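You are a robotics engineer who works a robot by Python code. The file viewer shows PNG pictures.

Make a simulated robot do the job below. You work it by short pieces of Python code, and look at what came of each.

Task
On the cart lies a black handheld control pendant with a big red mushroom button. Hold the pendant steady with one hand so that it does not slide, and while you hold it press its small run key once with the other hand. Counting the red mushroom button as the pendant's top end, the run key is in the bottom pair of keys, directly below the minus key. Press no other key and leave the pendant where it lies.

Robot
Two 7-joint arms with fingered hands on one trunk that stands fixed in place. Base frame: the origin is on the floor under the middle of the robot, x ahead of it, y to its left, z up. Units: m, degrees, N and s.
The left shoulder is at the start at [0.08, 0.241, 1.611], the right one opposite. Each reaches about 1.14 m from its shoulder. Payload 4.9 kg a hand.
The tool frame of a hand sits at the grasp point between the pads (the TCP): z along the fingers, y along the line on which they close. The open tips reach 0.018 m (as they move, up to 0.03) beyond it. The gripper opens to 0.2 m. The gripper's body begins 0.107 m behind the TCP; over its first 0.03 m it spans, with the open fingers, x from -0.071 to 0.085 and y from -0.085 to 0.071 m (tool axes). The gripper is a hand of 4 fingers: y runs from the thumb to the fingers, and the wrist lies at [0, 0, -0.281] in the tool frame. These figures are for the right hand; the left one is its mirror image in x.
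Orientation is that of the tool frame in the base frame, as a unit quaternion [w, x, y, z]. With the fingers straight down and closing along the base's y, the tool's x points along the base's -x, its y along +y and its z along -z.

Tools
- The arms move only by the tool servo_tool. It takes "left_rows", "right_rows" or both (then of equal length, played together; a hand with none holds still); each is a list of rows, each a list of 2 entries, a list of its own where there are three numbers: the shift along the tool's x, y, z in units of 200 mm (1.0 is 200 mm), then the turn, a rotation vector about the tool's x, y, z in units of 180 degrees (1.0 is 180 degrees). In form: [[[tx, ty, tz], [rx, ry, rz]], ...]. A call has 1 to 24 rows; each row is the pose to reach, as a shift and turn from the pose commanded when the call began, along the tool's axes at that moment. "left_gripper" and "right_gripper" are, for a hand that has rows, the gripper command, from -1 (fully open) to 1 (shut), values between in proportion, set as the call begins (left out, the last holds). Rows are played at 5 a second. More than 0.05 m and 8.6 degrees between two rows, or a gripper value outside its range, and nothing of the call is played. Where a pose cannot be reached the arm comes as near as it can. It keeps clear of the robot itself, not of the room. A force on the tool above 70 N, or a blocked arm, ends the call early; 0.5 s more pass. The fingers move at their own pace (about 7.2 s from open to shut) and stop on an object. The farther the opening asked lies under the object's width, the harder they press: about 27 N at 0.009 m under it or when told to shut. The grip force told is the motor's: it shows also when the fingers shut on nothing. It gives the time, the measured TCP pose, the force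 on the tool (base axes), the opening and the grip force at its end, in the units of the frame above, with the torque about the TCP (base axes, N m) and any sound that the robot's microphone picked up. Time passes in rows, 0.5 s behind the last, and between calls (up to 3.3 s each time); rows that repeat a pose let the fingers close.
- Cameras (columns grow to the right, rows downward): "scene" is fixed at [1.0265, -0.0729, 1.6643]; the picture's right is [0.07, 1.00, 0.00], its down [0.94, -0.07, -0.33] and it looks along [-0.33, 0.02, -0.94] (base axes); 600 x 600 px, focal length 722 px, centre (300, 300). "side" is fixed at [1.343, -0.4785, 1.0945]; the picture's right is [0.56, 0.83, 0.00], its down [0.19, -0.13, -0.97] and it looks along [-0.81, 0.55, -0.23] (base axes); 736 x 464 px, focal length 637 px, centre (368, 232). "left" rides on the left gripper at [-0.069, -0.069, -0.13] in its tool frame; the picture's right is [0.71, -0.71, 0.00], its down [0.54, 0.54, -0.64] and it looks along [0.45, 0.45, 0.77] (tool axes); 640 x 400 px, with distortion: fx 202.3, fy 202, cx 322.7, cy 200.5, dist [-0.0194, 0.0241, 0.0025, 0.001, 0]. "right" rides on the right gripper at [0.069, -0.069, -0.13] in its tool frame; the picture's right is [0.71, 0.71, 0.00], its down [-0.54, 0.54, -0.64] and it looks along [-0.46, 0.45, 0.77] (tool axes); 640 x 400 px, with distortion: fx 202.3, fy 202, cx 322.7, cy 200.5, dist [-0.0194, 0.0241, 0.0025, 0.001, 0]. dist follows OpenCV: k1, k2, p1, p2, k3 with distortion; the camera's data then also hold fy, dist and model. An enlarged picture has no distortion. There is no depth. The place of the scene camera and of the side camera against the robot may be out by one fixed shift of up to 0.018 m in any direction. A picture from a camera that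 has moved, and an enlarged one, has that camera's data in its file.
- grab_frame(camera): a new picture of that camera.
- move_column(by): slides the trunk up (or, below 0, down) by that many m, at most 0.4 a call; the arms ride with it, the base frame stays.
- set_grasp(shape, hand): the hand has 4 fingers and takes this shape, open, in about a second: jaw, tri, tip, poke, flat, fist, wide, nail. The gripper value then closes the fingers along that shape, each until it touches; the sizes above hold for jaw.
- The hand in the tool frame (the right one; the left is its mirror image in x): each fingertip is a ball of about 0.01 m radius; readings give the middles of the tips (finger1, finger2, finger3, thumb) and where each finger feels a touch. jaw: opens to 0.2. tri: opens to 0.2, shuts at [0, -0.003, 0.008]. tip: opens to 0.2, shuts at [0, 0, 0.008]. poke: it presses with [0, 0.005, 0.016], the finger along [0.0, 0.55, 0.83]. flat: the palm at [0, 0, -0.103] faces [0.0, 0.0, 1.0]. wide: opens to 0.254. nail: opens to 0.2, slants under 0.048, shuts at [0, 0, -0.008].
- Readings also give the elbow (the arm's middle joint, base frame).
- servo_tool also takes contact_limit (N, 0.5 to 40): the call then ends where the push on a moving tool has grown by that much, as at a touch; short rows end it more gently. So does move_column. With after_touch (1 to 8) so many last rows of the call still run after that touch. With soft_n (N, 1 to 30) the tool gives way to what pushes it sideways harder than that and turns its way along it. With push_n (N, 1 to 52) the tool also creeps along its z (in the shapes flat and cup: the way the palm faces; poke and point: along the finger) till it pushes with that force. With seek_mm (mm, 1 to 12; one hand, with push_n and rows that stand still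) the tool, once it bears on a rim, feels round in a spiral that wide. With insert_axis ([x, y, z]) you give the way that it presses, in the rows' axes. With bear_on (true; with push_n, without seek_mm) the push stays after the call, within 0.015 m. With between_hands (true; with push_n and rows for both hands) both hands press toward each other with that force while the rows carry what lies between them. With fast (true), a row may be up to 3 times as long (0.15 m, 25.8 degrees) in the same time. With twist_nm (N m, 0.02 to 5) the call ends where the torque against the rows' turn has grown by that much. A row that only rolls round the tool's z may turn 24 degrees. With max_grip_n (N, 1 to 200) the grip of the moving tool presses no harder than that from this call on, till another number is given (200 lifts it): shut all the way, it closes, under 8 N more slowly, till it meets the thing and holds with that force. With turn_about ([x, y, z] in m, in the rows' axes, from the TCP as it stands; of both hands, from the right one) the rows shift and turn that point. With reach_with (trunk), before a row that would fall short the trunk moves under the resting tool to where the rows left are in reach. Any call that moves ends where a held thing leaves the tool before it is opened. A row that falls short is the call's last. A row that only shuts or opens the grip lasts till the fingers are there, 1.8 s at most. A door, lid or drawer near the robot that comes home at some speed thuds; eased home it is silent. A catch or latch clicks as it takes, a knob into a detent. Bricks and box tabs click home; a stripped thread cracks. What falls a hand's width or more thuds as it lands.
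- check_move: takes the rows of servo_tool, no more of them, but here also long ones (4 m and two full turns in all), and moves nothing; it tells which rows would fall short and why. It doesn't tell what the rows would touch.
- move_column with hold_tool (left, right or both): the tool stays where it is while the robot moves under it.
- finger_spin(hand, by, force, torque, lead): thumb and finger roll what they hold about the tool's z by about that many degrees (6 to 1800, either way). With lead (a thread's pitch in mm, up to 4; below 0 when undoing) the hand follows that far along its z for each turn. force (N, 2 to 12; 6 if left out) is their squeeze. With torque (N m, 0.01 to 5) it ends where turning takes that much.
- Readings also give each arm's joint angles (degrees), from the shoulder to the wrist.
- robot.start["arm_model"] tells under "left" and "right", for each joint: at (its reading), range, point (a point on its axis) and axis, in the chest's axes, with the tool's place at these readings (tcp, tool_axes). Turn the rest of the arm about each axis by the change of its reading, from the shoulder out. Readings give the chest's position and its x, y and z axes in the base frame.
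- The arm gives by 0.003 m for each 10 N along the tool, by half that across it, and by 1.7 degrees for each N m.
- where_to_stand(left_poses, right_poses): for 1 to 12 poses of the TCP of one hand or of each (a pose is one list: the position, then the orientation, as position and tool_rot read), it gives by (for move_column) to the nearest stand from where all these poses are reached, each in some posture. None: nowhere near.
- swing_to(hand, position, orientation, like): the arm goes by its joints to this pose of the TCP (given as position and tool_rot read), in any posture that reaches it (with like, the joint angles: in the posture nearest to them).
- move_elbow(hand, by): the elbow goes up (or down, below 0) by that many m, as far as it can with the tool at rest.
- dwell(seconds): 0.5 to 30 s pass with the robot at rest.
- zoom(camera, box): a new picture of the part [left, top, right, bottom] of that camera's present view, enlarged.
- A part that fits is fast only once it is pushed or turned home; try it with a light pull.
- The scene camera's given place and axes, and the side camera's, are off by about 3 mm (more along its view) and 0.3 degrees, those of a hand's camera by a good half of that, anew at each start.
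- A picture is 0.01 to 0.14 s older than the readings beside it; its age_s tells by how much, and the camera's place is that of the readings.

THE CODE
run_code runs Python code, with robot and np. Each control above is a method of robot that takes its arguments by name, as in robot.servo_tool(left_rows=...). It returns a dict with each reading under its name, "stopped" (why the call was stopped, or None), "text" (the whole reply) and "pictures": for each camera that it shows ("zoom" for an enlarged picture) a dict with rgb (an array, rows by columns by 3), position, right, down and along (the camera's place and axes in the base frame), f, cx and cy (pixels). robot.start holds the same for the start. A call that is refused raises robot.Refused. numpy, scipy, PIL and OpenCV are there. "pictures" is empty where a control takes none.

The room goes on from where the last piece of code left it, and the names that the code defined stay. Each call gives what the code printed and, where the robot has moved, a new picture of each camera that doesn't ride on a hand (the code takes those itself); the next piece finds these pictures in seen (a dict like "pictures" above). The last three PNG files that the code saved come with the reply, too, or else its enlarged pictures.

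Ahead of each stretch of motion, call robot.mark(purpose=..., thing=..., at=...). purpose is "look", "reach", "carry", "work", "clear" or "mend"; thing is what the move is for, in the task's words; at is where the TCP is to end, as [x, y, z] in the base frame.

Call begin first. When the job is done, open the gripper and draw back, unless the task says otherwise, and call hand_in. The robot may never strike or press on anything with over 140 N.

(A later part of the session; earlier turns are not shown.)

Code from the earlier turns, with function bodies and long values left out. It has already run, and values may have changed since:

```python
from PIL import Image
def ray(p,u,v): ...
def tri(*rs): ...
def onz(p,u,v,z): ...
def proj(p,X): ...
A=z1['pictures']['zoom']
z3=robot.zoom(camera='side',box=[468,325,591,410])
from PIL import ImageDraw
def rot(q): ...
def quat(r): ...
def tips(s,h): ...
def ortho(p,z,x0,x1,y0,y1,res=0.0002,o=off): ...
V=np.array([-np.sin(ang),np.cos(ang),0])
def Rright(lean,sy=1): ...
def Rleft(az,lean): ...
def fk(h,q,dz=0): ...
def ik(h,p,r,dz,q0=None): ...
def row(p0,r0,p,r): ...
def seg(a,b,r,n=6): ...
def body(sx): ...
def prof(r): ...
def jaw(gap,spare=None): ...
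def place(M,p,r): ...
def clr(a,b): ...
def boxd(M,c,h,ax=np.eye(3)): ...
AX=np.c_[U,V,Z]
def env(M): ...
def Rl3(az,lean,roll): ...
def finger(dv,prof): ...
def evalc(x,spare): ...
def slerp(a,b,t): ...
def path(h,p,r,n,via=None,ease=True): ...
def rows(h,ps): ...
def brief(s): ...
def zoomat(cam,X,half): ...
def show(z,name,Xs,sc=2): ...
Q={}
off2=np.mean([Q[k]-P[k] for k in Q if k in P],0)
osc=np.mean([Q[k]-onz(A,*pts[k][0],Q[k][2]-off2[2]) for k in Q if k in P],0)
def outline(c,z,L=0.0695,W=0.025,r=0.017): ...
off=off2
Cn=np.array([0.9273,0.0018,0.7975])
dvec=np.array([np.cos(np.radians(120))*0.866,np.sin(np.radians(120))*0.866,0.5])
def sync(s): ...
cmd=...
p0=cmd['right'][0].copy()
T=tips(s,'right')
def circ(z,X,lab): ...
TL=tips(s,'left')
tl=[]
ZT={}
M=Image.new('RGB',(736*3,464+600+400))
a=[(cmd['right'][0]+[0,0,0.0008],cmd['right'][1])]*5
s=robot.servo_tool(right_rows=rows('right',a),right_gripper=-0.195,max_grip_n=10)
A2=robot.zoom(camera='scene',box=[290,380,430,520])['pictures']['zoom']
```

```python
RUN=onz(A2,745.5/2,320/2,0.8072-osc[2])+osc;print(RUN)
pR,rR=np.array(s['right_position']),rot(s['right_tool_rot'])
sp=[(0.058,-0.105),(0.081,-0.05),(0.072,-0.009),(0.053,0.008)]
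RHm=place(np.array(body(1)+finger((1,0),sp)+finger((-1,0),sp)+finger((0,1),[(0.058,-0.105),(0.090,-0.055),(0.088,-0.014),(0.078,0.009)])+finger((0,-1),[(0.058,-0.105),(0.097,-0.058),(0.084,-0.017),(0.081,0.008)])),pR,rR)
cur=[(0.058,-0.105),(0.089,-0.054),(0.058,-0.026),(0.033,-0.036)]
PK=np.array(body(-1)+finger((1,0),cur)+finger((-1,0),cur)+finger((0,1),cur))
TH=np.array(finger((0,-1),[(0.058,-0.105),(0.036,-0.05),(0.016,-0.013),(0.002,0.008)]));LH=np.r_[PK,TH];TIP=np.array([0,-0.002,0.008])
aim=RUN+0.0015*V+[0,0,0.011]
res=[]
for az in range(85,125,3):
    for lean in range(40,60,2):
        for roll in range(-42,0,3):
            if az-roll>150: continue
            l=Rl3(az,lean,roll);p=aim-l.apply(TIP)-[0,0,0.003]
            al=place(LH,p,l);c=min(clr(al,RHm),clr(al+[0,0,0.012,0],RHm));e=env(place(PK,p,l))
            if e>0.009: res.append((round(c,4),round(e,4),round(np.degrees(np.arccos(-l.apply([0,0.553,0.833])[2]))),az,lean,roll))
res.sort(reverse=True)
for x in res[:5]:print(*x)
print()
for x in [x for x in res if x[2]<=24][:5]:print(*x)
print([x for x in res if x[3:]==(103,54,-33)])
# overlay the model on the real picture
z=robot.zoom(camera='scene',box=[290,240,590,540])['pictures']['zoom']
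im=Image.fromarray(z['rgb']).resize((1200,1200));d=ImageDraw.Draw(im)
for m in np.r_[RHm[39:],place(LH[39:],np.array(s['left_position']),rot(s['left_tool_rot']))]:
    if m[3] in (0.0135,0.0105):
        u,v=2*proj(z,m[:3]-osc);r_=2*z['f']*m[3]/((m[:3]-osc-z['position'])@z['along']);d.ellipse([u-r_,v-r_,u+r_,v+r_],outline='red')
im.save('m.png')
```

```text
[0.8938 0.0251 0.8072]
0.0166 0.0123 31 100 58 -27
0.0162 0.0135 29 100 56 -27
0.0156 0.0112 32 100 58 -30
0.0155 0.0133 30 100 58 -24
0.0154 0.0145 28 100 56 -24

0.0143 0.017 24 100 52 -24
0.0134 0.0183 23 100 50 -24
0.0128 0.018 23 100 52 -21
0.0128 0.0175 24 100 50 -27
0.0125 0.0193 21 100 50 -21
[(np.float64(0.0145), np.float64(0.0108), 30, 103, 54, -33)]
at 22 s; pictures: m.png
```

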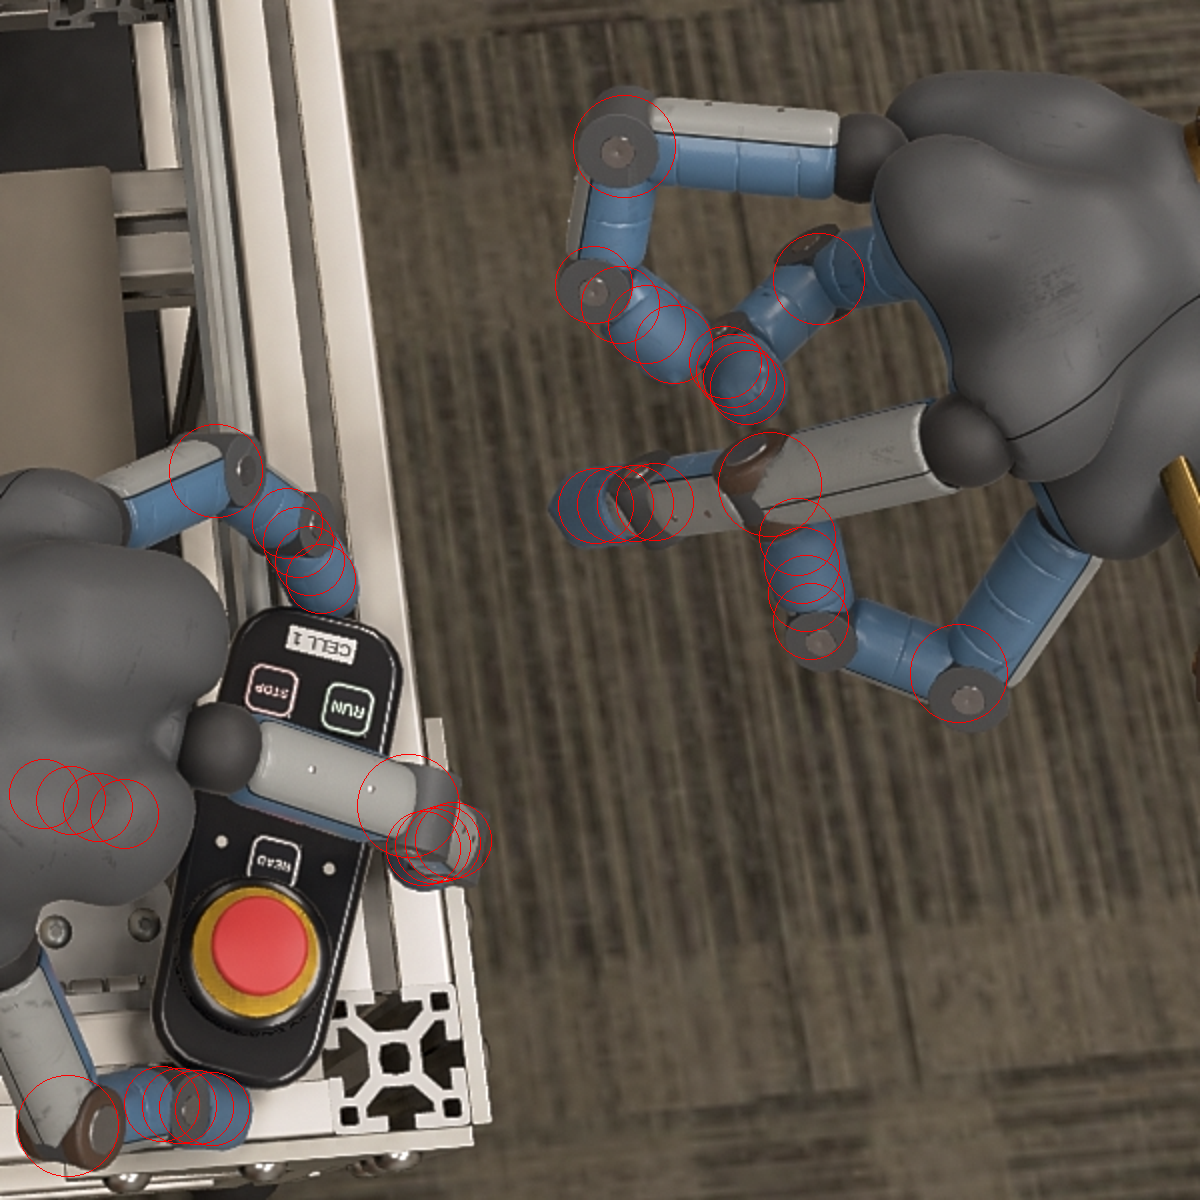

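```python
RL=Rl3(100,52,-24);K=aim-RL.apply(TIP);Hv=K+[0,0,0.008]
sync(s)
b=path('left',Hv,RL,10)
cs=[round(clr(RHm,place(LH,*y)),3) for y in b];print(cs,[round(env(place(LH,*y)),3) for y in b])
c=robot.check_move(left_rows=rows('left',b+[(K-[0,0,0.008],RL)]));print(c['text'])
if c['text'].startswith('every row') and min(cs)>0.011:
    robot.mark(purpose='reach',thing='run key',at=[float(x) for x in Hv])
    s=robot.servo_tool(left_rows=rows('left',b));print(s['text'])
    print(np.array(s['left_position'])-Hv,np.array(s['left_position'])+rot(s['left_tool_rot']).apply(TIP)-RUN)
    ball=np.array(s['left_position'])+rot(s['left_tool_rot']).apply(TIP)
    line=[RUN+[0,0,t] for t in (0,0.004,0.008,0.019)]
    Z3={}
    for cam in ('left','right'):
        Z3[cam]=zoomat(cam,RUN+[0,0,0.008],70);show(Z3[cam],cam+'.png',line)
    A3=robot.zoom(camera='scene',box=[290,320,500,530])['pictures']['zoom'];show(A3,'sc.png',[x-osc for x in line])
```

```text
[np.float64(0.073), np.float64(0.067), np.float64(0.06), np.float64(0.053), np.float64(0.045), np.float64(0.037), np.float64(0.029), np.float64(0.024), np.float64(0.019), np.float64(0.015)] [np.float64(0.065), np.float64(0.058), np.float64(0.05), np.float64(0.042), np.float64(0.034), np.float64(0.027), np.float64(0.021), np.float64(0.016), np.float64(0.012), np.float64(0.009)]
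every row is in reach
left fingertips at the last pose, as now bent (base frame): [[0.916, 0.075, 0.825], [0.87, 0.079, 0.812], [0.857, 0.048, 0.847], [0.893, 0.026, 0.808]]
time: 24.2
left_position: [0.8928, 0.0322, 0.8286]
left_tool_rot: [-0.053, -0.26, 0.859, -0.438]
left_ft_force: [0.3, -0.1, 0.2]
left_torque: [0.04, -0.03, 0.03]
left_finger_gap: 0.0001
left_grasp_force: 0.1
left_shape: poke
left_fingertips: [[-0.0341, -0.0002, -0.0388], [0.0008, 0.0337, -0.0389], [0.0338, -0.0008, -0.0391], [-0.0003, 0.0, 0.007]]
left_joint angles: [-3.0, 47.0, 9.0, 47.4, 45.4, -87.3, 120.6]
left_elbow: [0.4324, 0.2299, 1.0202]
right_position: [0.9248, -0.0056, 0.8037]
right_tool_rot: [0.252, -0.564, 0.764, 0.187]
right_ft_force: [0.2, 0.0, 2.4]
right_torque: [0.02, 0.16, 0.03]
right_finger_gap: 0.1227
right_grasp_force: 8.1
right_shape: jaw
right_fingertips: [[0.0573, -0.0001, 0.0086], [-0.0019, 0.0763, 0.0081], [-0.0591, 0.0001, 0.0078], [0.0003, -0.0786, 0.0081]]
right_touch: [-, [0.0005, 0.0709, 0.0111], -, [-0.0001, -0.0725, 0.0089]]
right_joint angles: [-2.2, 52.5, -9.2, 41.0, 40.8, -77.5, -157.5]
right_elbow: [0.461, -0.2186, 1.0555]
left joints allow a turn about the tool's z of: [300.0, -50.0]
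trunk travel left (down, up): [-0.309, 0.531]
chest position: [0.0076, 0.0005, 1.2933]
chest axes: [[1.0, 0.0, -0.0058], [0.0, 1.0, -0.0002], [0.0058, 0.0002, 1.0]]
[ 0.0006 -0.0015 -0.0011] [ 0.0011 -0.0001  0.018 ]
at 24 s; pictures: scene, side, left.png, right.png, sc.png
```

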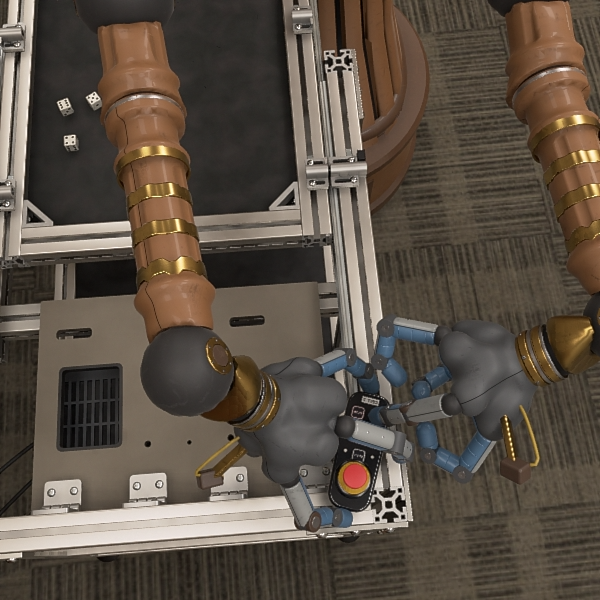

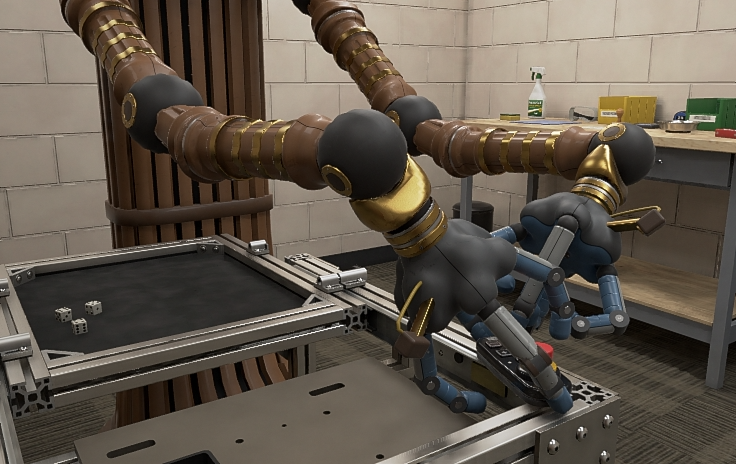

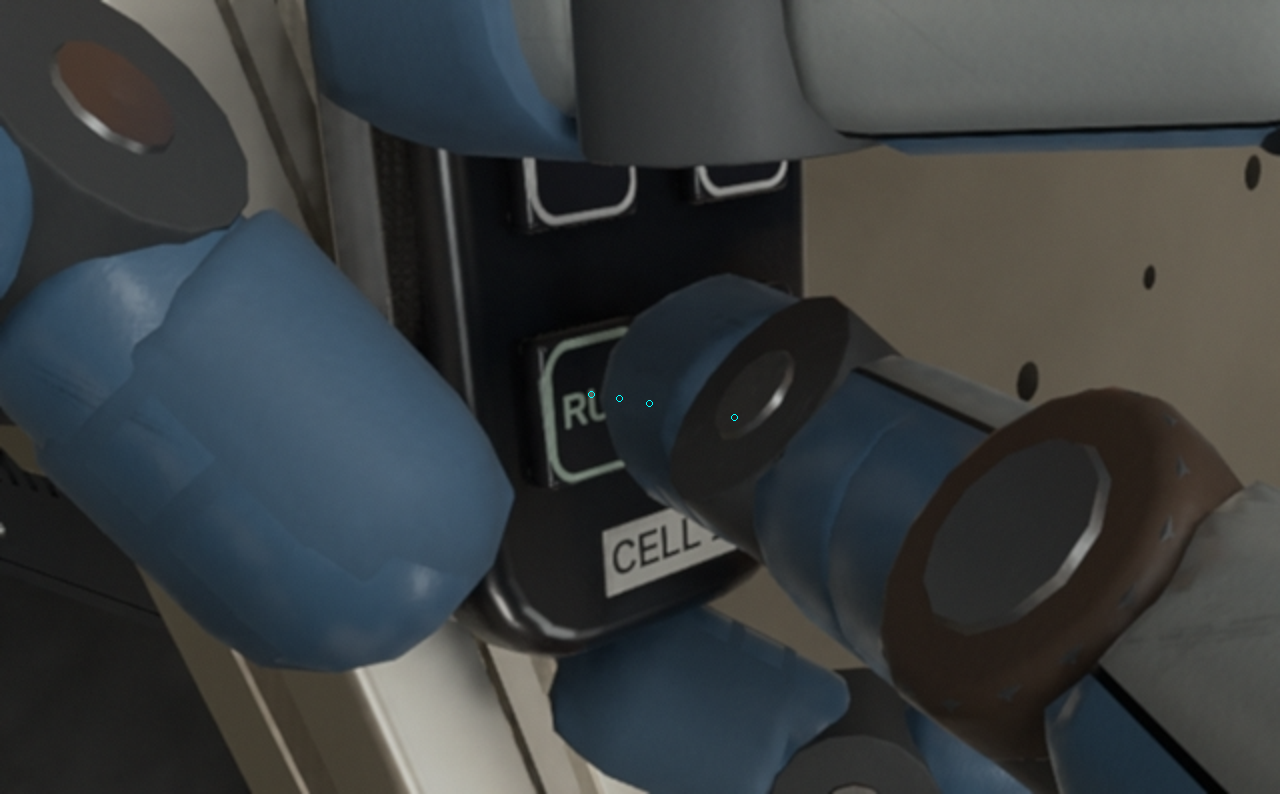

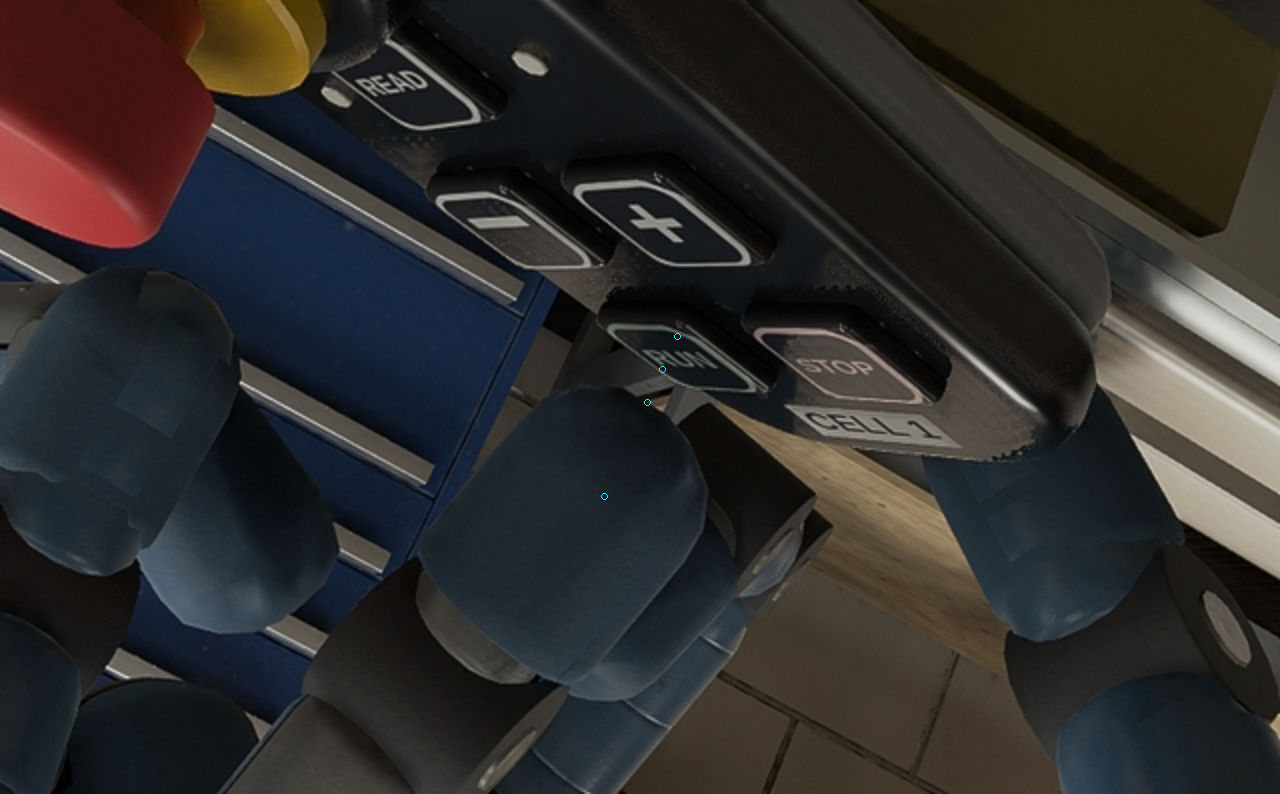

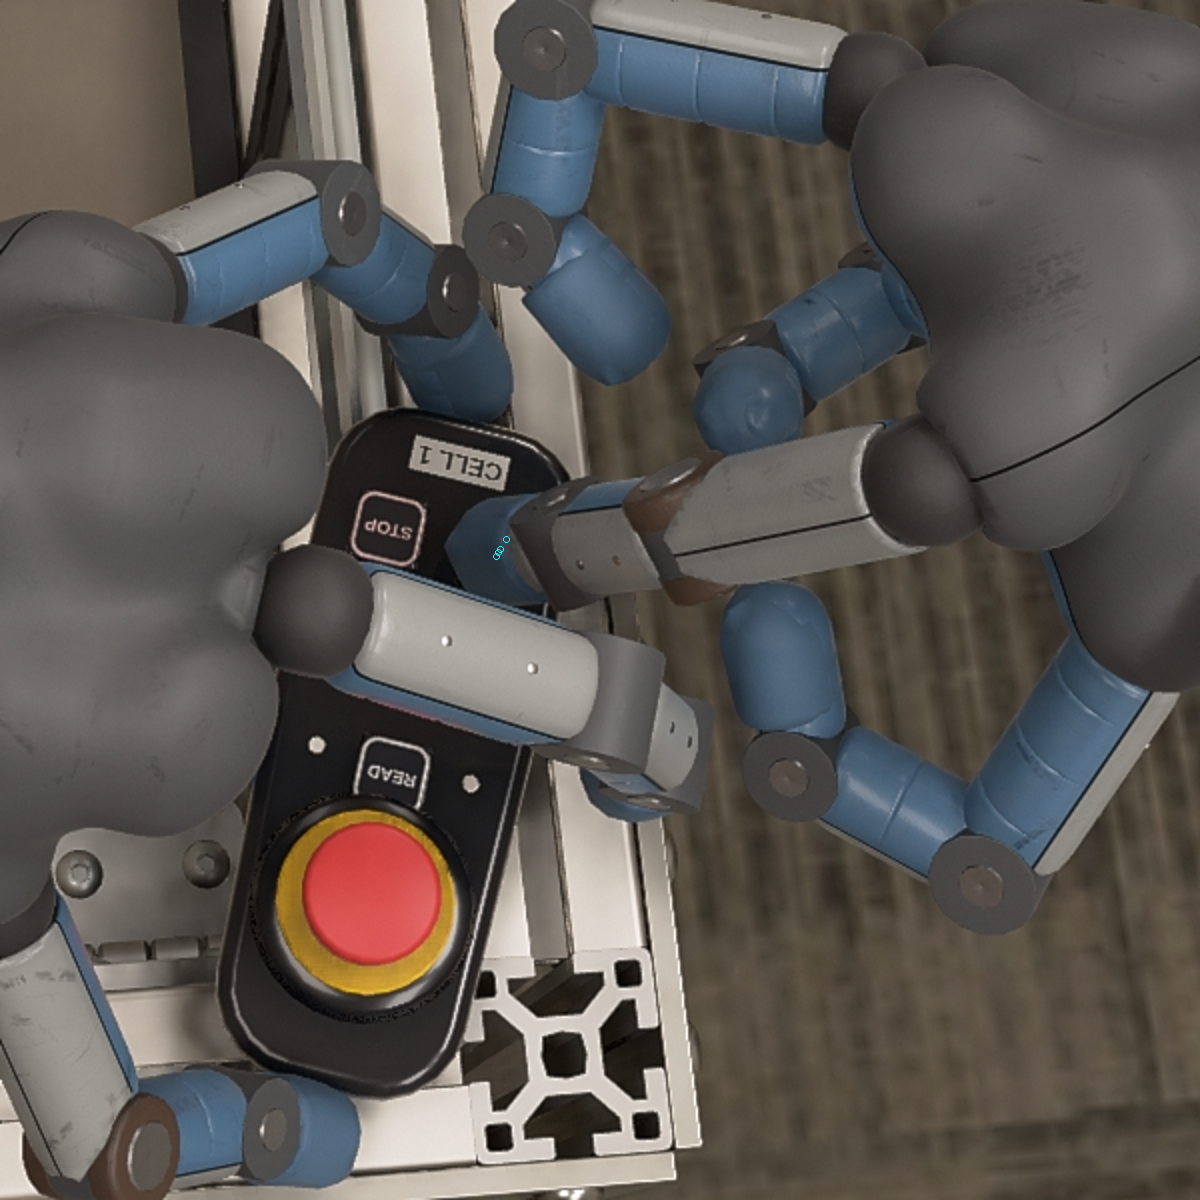

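```python
zz=robot.zoom(camera='side',box=[468,325,591,410])['pictures']['zoom']
Image.fromarray(np.vstack([z3['pictures']['zoom']['rgb'],zz['rgb']])).save('a.png')
Image.fromarray(((z3['pictures']['zoom']['rgb'].astype(float)+zz['rgb'])/2).astype('u1')).resize((1472,928)).save('b.png')
print(tri(ray(Z3['right'],835/2,367/2),ray({**A3,'position':A3['position']+osc},389/2,528/2)),Q['stop'])
```

```text
(array([0.886 , 0.0029, 0.8092]), [np.float64(0.0006827070912460301), np.float64(0.0006827070912463967)]) [0.8844 0.0037 0.807 ]
at 24 s; pictures: a.png, b.png
```

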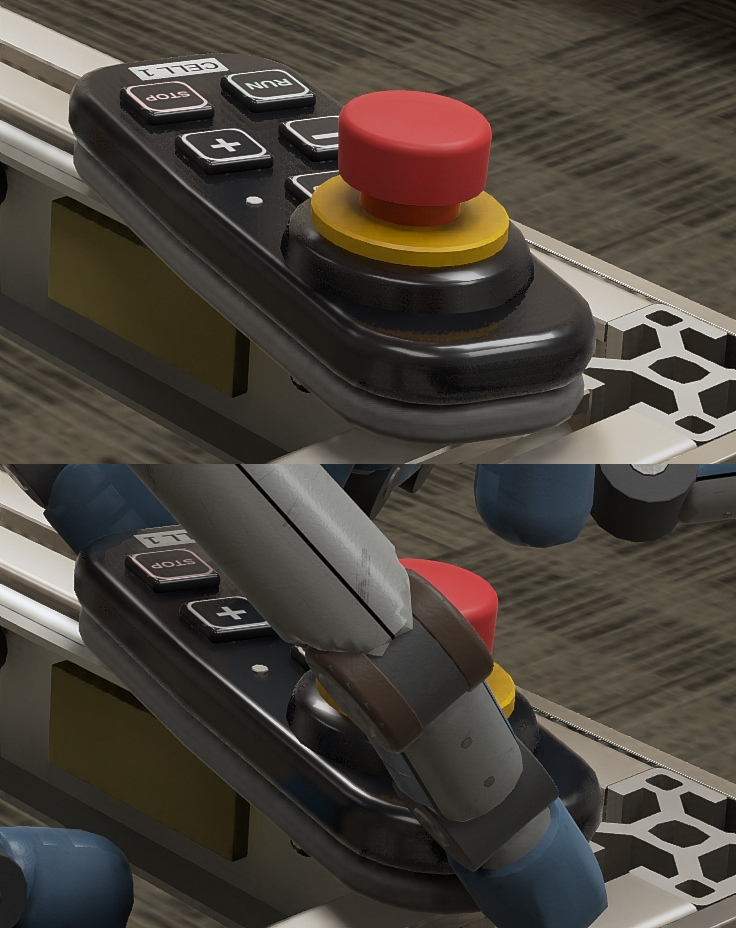

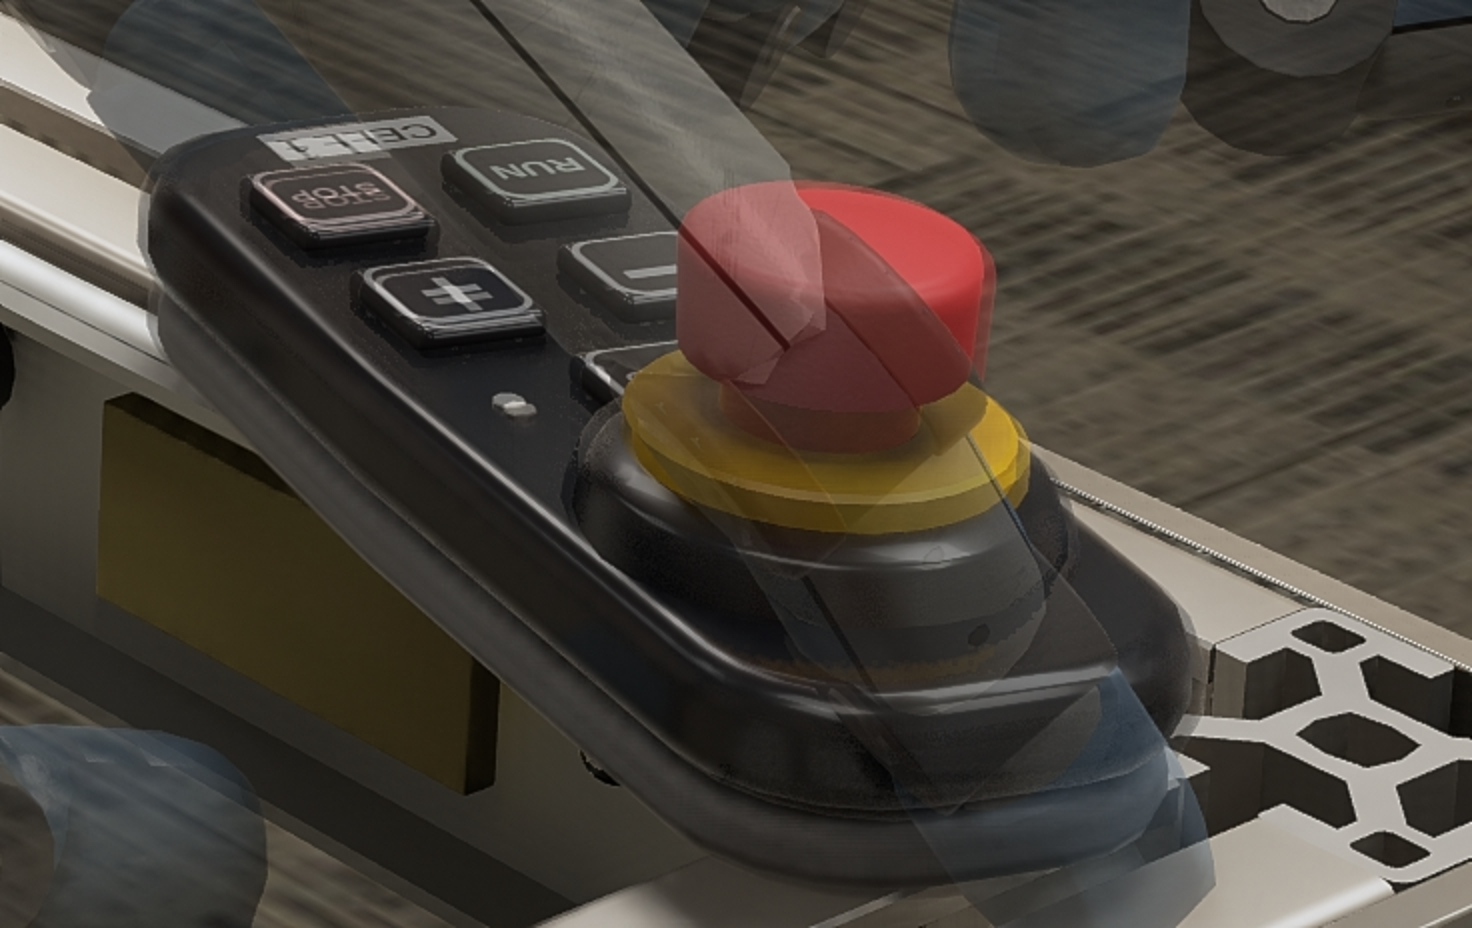

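```python
sync(s);p0,r0=cmd['left'];cor=np.array([-0.001,0.001,0])
deps=[0.002,0.004]+list(np.arange(0.005,0.0181,0.001))
b=[(p0+cor*min(1,(i+1)/2)-[0,0,d],r0) for i,d in enumerate(deps)]+[(p0+cor+[0,0,0.002],r0)]
cs=[round(float(clr(RHm,place(LH,p0+cor+[0,0,t],r0))),4) for t in (-0.012,0,0.008,0.014)];print(cs,len(b))
if min(cs)>0.006:
    robot.mark(purpose='work',thing='run key',at=[float(x) for x in K-[0,0,0.002]])
    s=robot.servo_tool(left_rows=rows('left',b),contact_limit=8,after_touch=1);print(s['text'])
    print(np.array(s['left_position'])-p0)
    for cam in ('left','right'):
        Z3[cam]=zoomat(cam,RUN+[0,0,0.008],70);show(Z3[cam],cam+'.png',[])
    A3=robot.zoom(camera='scene',box=[290,320,500,530])['pictures']['zoom'];show(A3,'sc.png',[])
```

```text
[0.0126, 0.0146, 0.0131, 0.011] 17
time: 28.2
left_position: [0.8923, 0.0317, 0.8377]
left_tool_rot: [-0.054, -0.262, 0.859, -0.437]
left_ft_force: [0.4, -1.3, -0.4]
left_torque: [-0.03, 0.01, 0.03]
left_finger_gap: 0.0001
left_grasp_force: 0.1
left_shape: poke
left_fingertips: [[-0.0341, -0.0002, -0.0388], [0.0008, 0.0337, -0.0389], [0.0338, -0.0008, -0.0391], [-0.0001, 0.0016, 0.0083]]
left_joint angles: [-3.2, 46.7, 9.2, 49.1, 45.1, -88.3, 121.7]
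left_elbow: [0.4326, 0.229, 1.0156]
right_position: [0.9242, -0.0057, 0.8041]
right_tool_rot: [0.251, -0.563, 0.765, 0.188]
right_ft_force: [-0.2, -0.1, 2.0]
right_torque: [-0.01, -0.07, -0.03]
right_finger_gap: 0.1234
right_grasp_force: 8.1
right_shape: jaw
right_fingertips: [[0.0573, -0.0001, 0.0086], [-0.0019, 0.0763, 0.0081], [-0.0591, 0.0001, 0.0078], [0.0003, -0.0786, 0.0081]]
right_touch: [-, [-0.0014, 0.068, 0.0085], -, [0.0011, -0.0742, 0.0098]]
right_joint angles: [-2.2, 52.4, -9.2, 41.2, 40.8, -77.7, -157.4]
right_elbow: [0.4579, -0.2209, 1.0522]
left joints allow a turn about the tool's z of: [300.0, -50.0]
a touch in row 14; it went on from row 17
trunk travel left (down, up): [-0.311, 0.529]
chest position: [0.0076, 0.0005, 1.2932]
chest axes: [[1.0, 0.0001, -0.0058], [-0.0001, 1.0, -0.0002], [0.0058, 0.0002, 1.0]]
heard: click
[-0.0005 -0.0005  0.0091]
at 28 s; pictures: scene, side, left.png, right.png, sc.png
```

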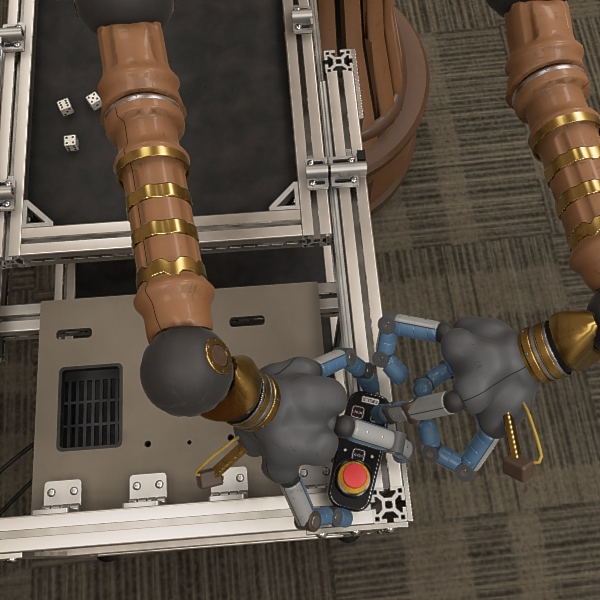

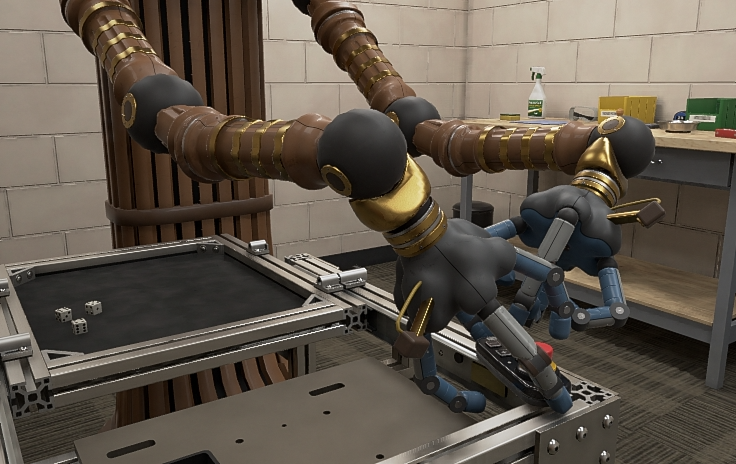

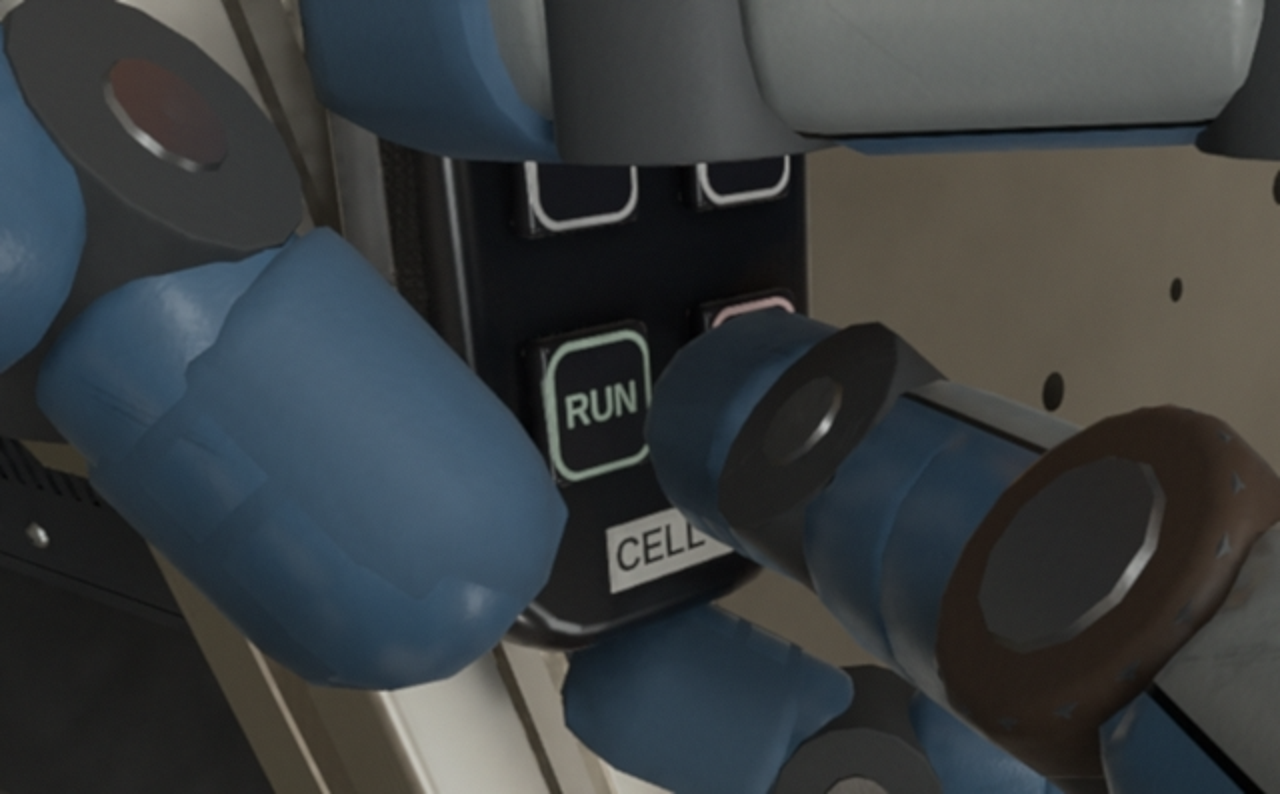

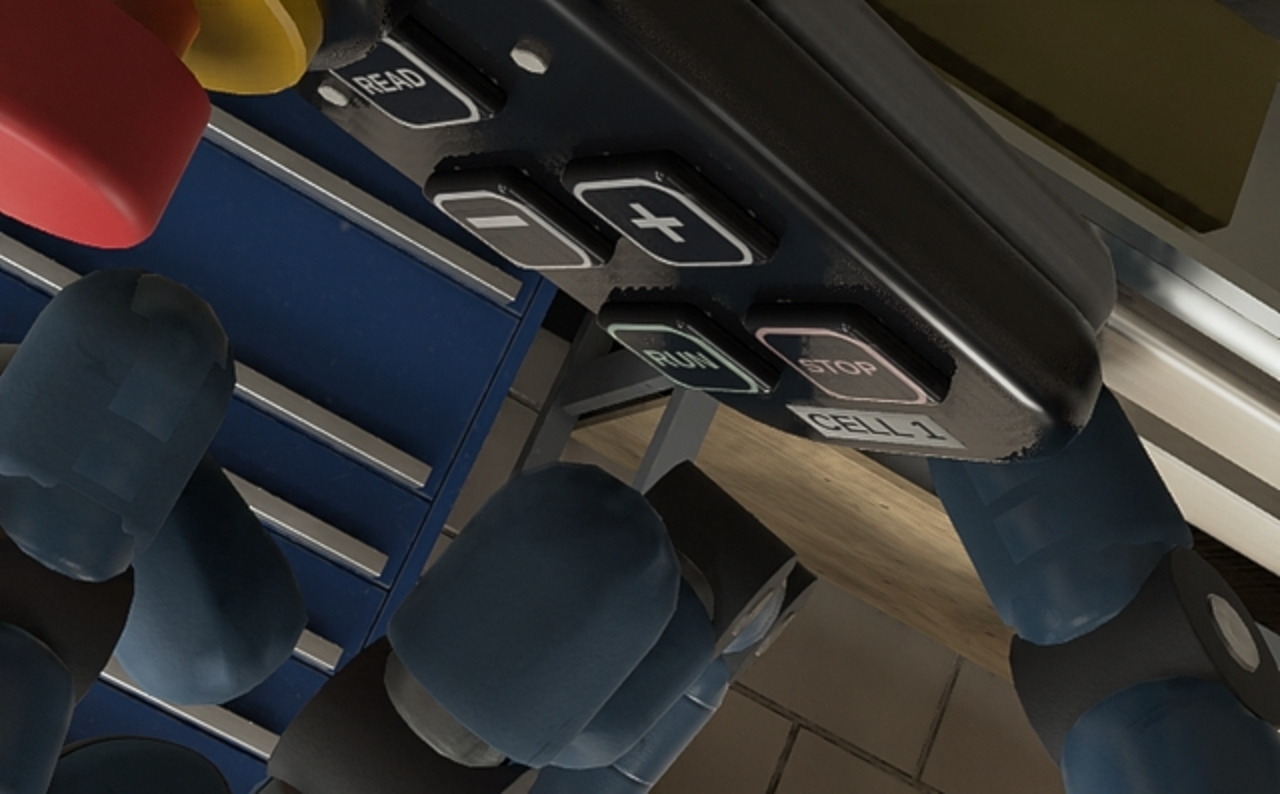

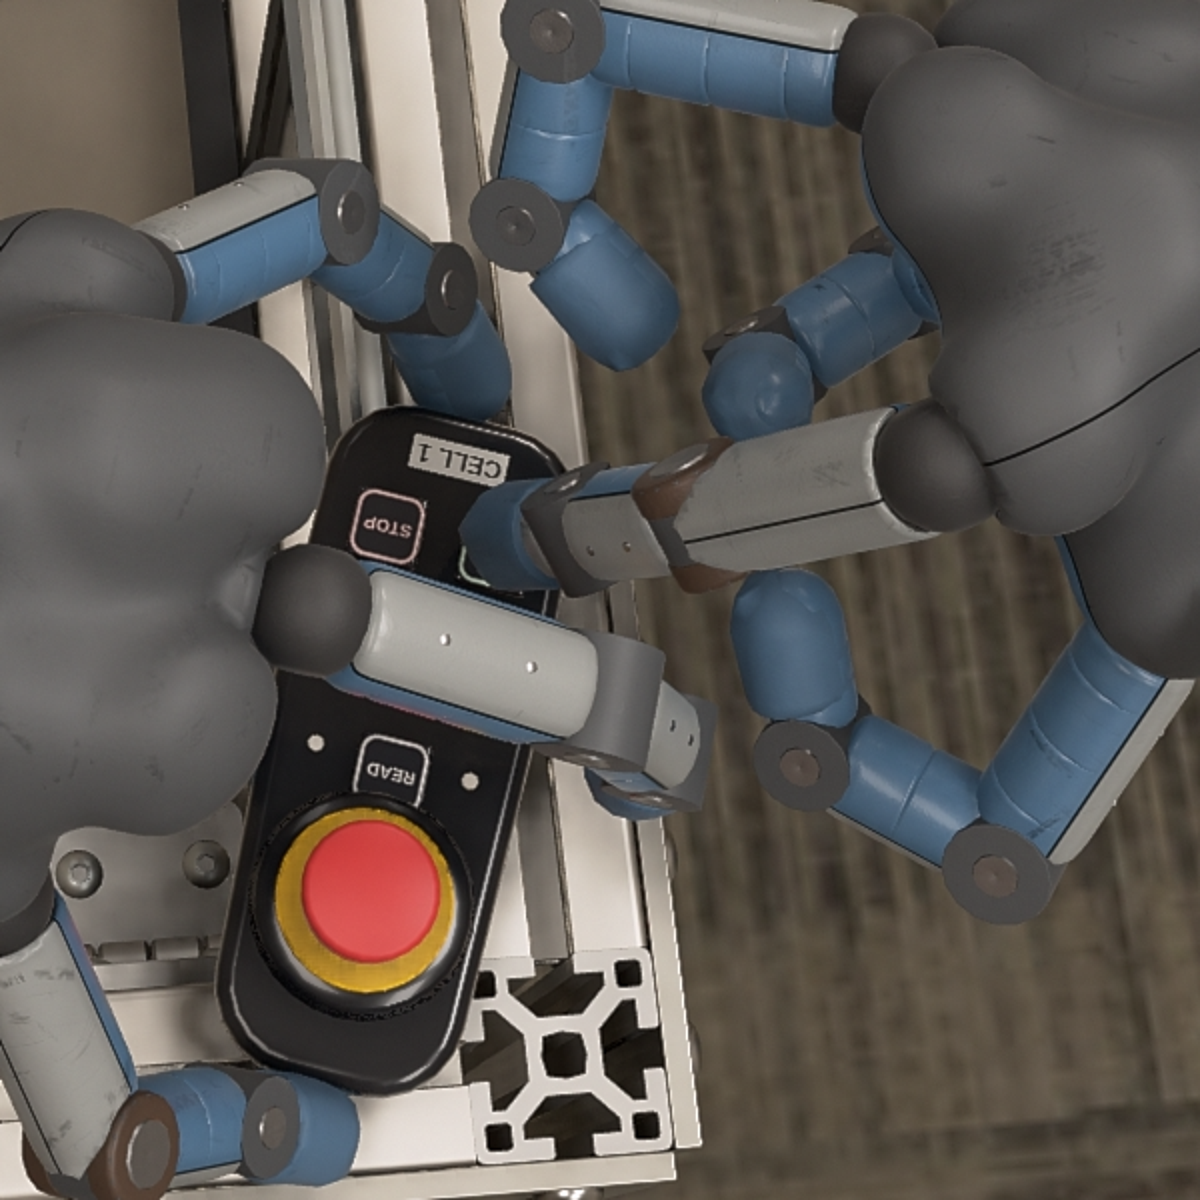

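```python
sync(s);p0,r0=cmd['left']
end=p0+0.16*dvec
b=path('left',end,r0,8);cs=[round(float(clr(RHm,place(LH,*y))),3) for y in b];print(cs)
if min(cs)>0.011:
    robot.mark(purpose='clear',thing='run key',at=[float(x) for x in end])
    s=robot.servo_tool(left_rows=rows('left',b));brief(s);print(s.get('heard'))
    endR=np.array([0.87,-0.07,0.95])
    robot.mark(purpose='clear',thing='control pendant',at=[float(x) for x in endR])
    s=robot.servo_tool(right_rows=[[[0,0,0],[0,0,0]]]*2,right_gripper=-0.62);print(s['text']);print((tips(s,'right')-Cn)@AX)
```

```text
[0.019, 0.033, 0.051, 0.07, 0.09, 0.109, 0.126, 0.138]
stopped None t 30.3 chest [0.0073, 0.001, 1.2933]
left [0.8219, 0.1533, 0.9172] [-0.054, -0.261, 0.859, -0.437] [-0.9, 0.0, 0.2] 0.0001 0.1 [3.3, 39.3, 12.1, 74.1, 47.6, -107.8, 128.6] [0.3941, 0.2679, 0.9728]
right [0.9243, -0.0054, 0.804] [0.252, -0.563, 0.764, 0.188] [-0.3, 0.1, 1.6] 0.1219 9.1 [-2.2, 52.5, -9.2, 40.9, 40.8, -77.6, -157.5] [0.4586, -0.2195, 1.0533]
None
time: 32.4
left_position: [0.8215, 0.1522, 0.9171]
left_tool_rot: [-0.054, -0.261, 0.859, -0.437]
left_ft_force: [-0.9, -0.3, -0.1]
left_mean force: [0.22, 0.14, 0.15]
left_torque: [-0.01, -0.01, -0.01]
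left_finger_gap: 0.0001
left_grasp_force: 0.0
left_shape: poke
left_fingertips: [[-0.0341, -0.0002, -0.0388], [0.0008, 0.0337, -0.0389], [0.0338, -0.0008, -0.0391], [0.0002, 0.0005, 0.0078]]
left_joint angles: [3.3, 39.3, 12.1, 74.1, 47.6, -107.9, 128.5]
left_elbow: [0.3941, 0.2679, 0.9728]
right_position: [0.9243, -0.0052, 0.8036]
right_tool_rot: [0.252, -0.563, 0.764, 0.188]
right_ft_force: [0.0, 0.4, 0.6]
right_mean force: [-0.03, -0.13, 0.59]
right_torque: [-0.01, 0.06, 0.02]
right_finger_gap: 0.1616
right_grasp_force: 0.0
right_shape: jaw
right_fingertips: [[0.0904, 0.0002, 0.0088], [-0.0002, 0.0909, 0.008], [-0.0905, 0.0003, 0.0079], [0.0, -0.0915, 0.0076]]
right_touch: [-, [0.0055, 0.0951, 0.0176], -, -]
right_joint angles: [-2.2, 52.5, -9.2, 40.9, 40.8, -77.6, -157.5]
right_elbow: [0.4586, -0.2195, 1.0533]
right joints allow a turn about the tool's z of: [350.0, -10.0]
trunk travel left (down, up): [-0.311, 0.529]
chest position: [0.0075, 0.001, 1.2932]
chest axes: [[1.0, 0.0, -0.0058], [0.0, 1.0, -0.0005], [0.0058, 0.0005, 1.0]]
[[-0.0001 -0.0748 -0.0549]
 [-0.0917 -0.004   0.0001]
 [-0.002   0.0697  0.0538]
 [ 0.0907 -0.0017 -0.0003]]
at 32 s; pictures: scene, side
```

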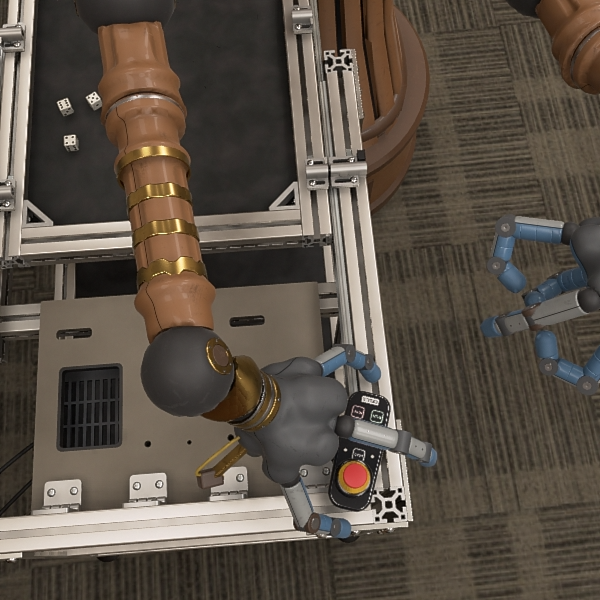

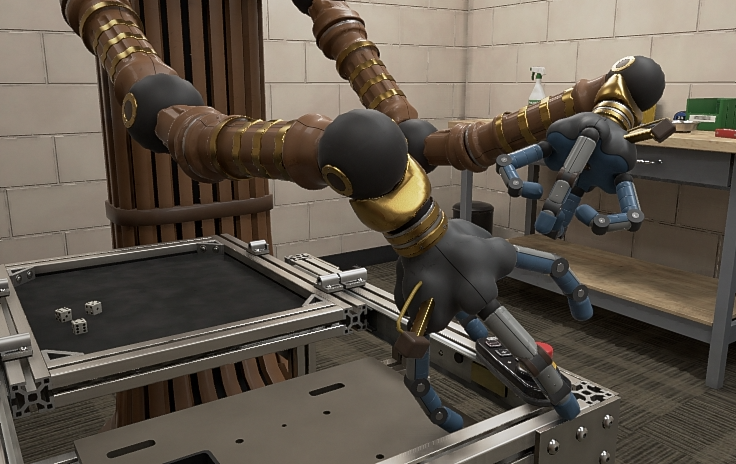

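```python
sync(s);p0,r0=cmd['right'];endR=np.array([0.87,-0.07,0.96])
a=path('right',endR,r0,10,via=p0+[0,-0.005,0.11])
es=[round(float(env(place(jaw(0.166),*x))),3) for x in a];print(es)
s=robot.servo_tool(right_rows=rows('right',a));print(s['text'])
A4=robot.zoom(camera='scene',box=[290,380,430,520])['pictures']['zoom']
Image.fromarray(np.hstack([A['rgb'],A4['rgb']])).save('a.png')
zz=robot.zoom(camera='side',box=[468,325,591,410])['pictures']['zoom']
Image.fromarray(np.hstack([z3['pictures']['zoom']['rgb'],zz['rgb']])).save('b.png')
```

```text
[0.011, 0.021, 0.035, 0.045, 0.059, 0.074, 0.09, 0.105, 0.117, 0.126]
time: 34.9
left_position: [0.8216, 0.152, 0.9172]
left_tool_rot: [-0.054, -0.261, 0.859, -0.437]
left_ft_force: [-0.4, 0.1, -0.2]
left_torque: [-0.01, 0.0, -0.01]
left_finger_gap: 0.0001
left_grasp_force: 0.1
left_shape: poke
left_fingertips: [[-0.0341, -0.0002, -0.0388], [0.0008, 0.0337, -0.0389], [0.0338, -0.0008, -0.0391], [0.0002, 0.0005, 0.0078]]
left_joint angles: [3.3, 39.4, 12.1, 74.0, 47.6, -107.9, 128.5]
left_elbow: [0.3955, 0.2678, 0.9722]
right_position: [0.8677, -0.0702, 0.9581]
right_tool_rot: [0.253, -0.563, 0.764, 0.187]
right_ft_force: [0.2, -0.5, -1.0]
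right_torque: [0.03, 0.0, -0.02]
right_finger_gap: 0.1623
right_grasp_force: 0.0
right_shape: jaw
right_fingertips: [[0.0904, 0.0002, 0.0088], [0.0009, 0.091, 0.0096], [-0.0905, 0.0003, 0.0079], [0.0, -0.0915, 0.0076]]
right_joint angles: [4.4, 47.3, -9.0, 73.1, 41.8, -101.3, -144.8]
right_elbow: [0.4382, -0.2627, 1.02]
right joints allow a turn about the tool's z of: [360.0, -30.0]
trunk travel left (down, up): [-0.311, 0.529]
chest position: [0.0072, 0.0006, 1.2933]
chest axes: [[1.0, 0.0, -0.0056], [0.0, 1.0, -0.0003], [0.0056, 0.0003, 1.0]]
at 35 s; pictures: scene, side, a.png, b.png
```

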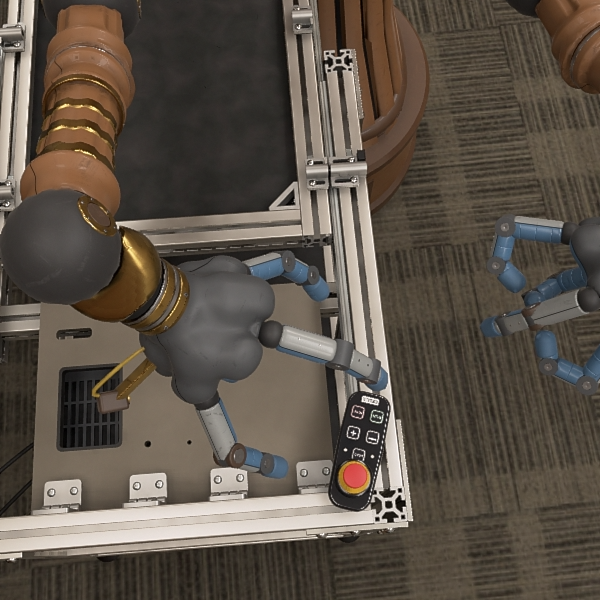

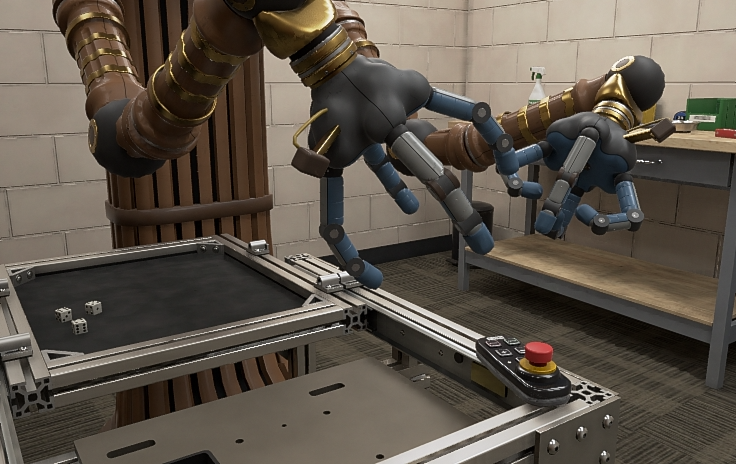

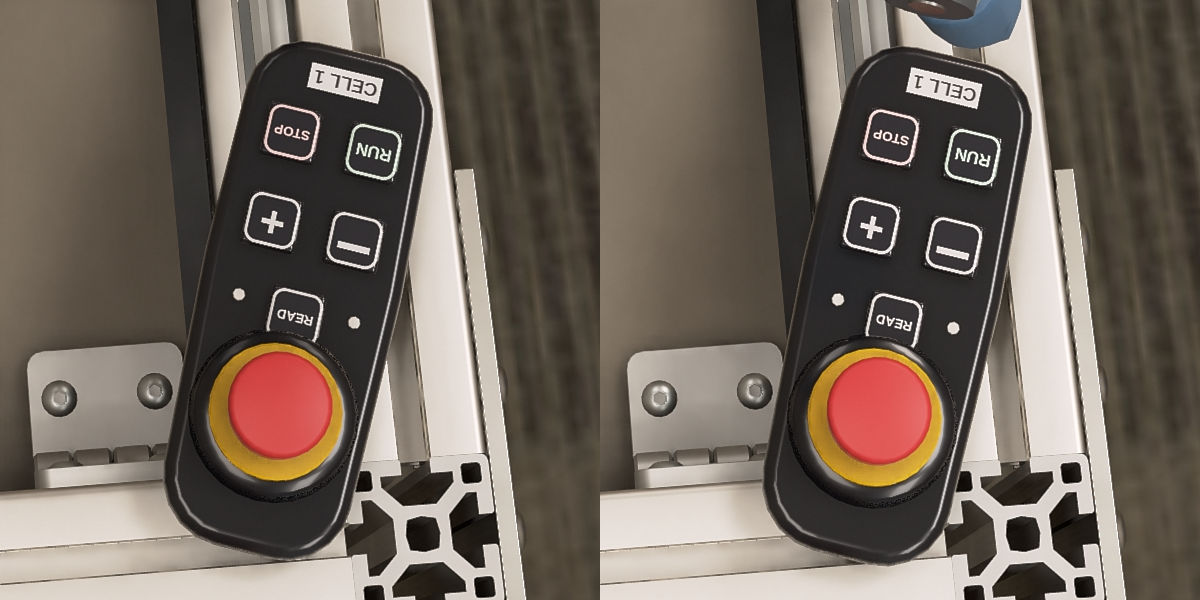

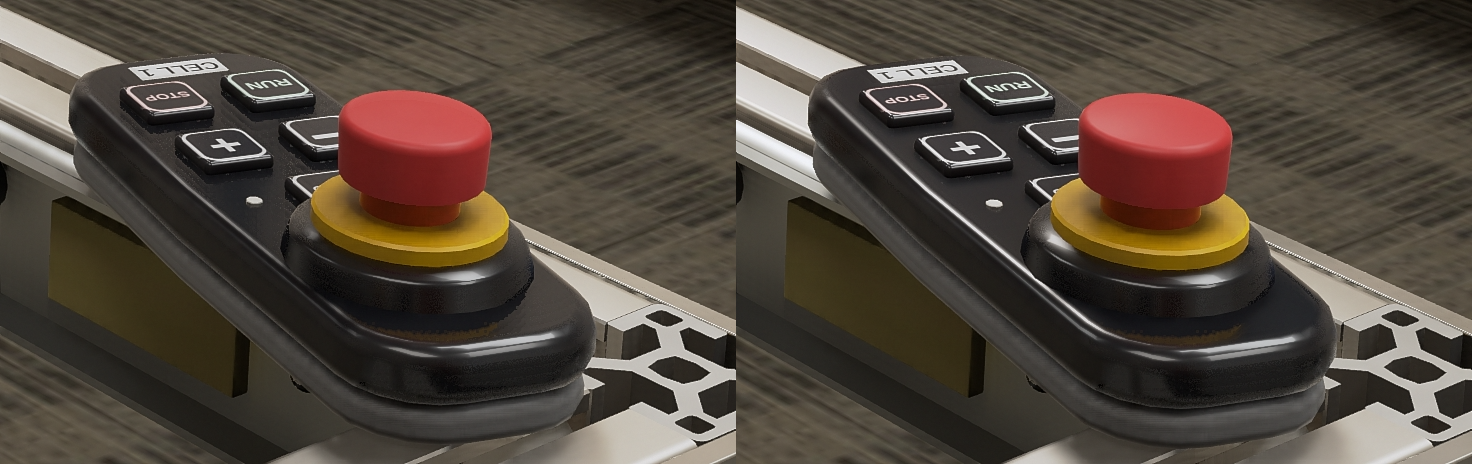

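Request:
hand_in()

```text
Handed in.
```

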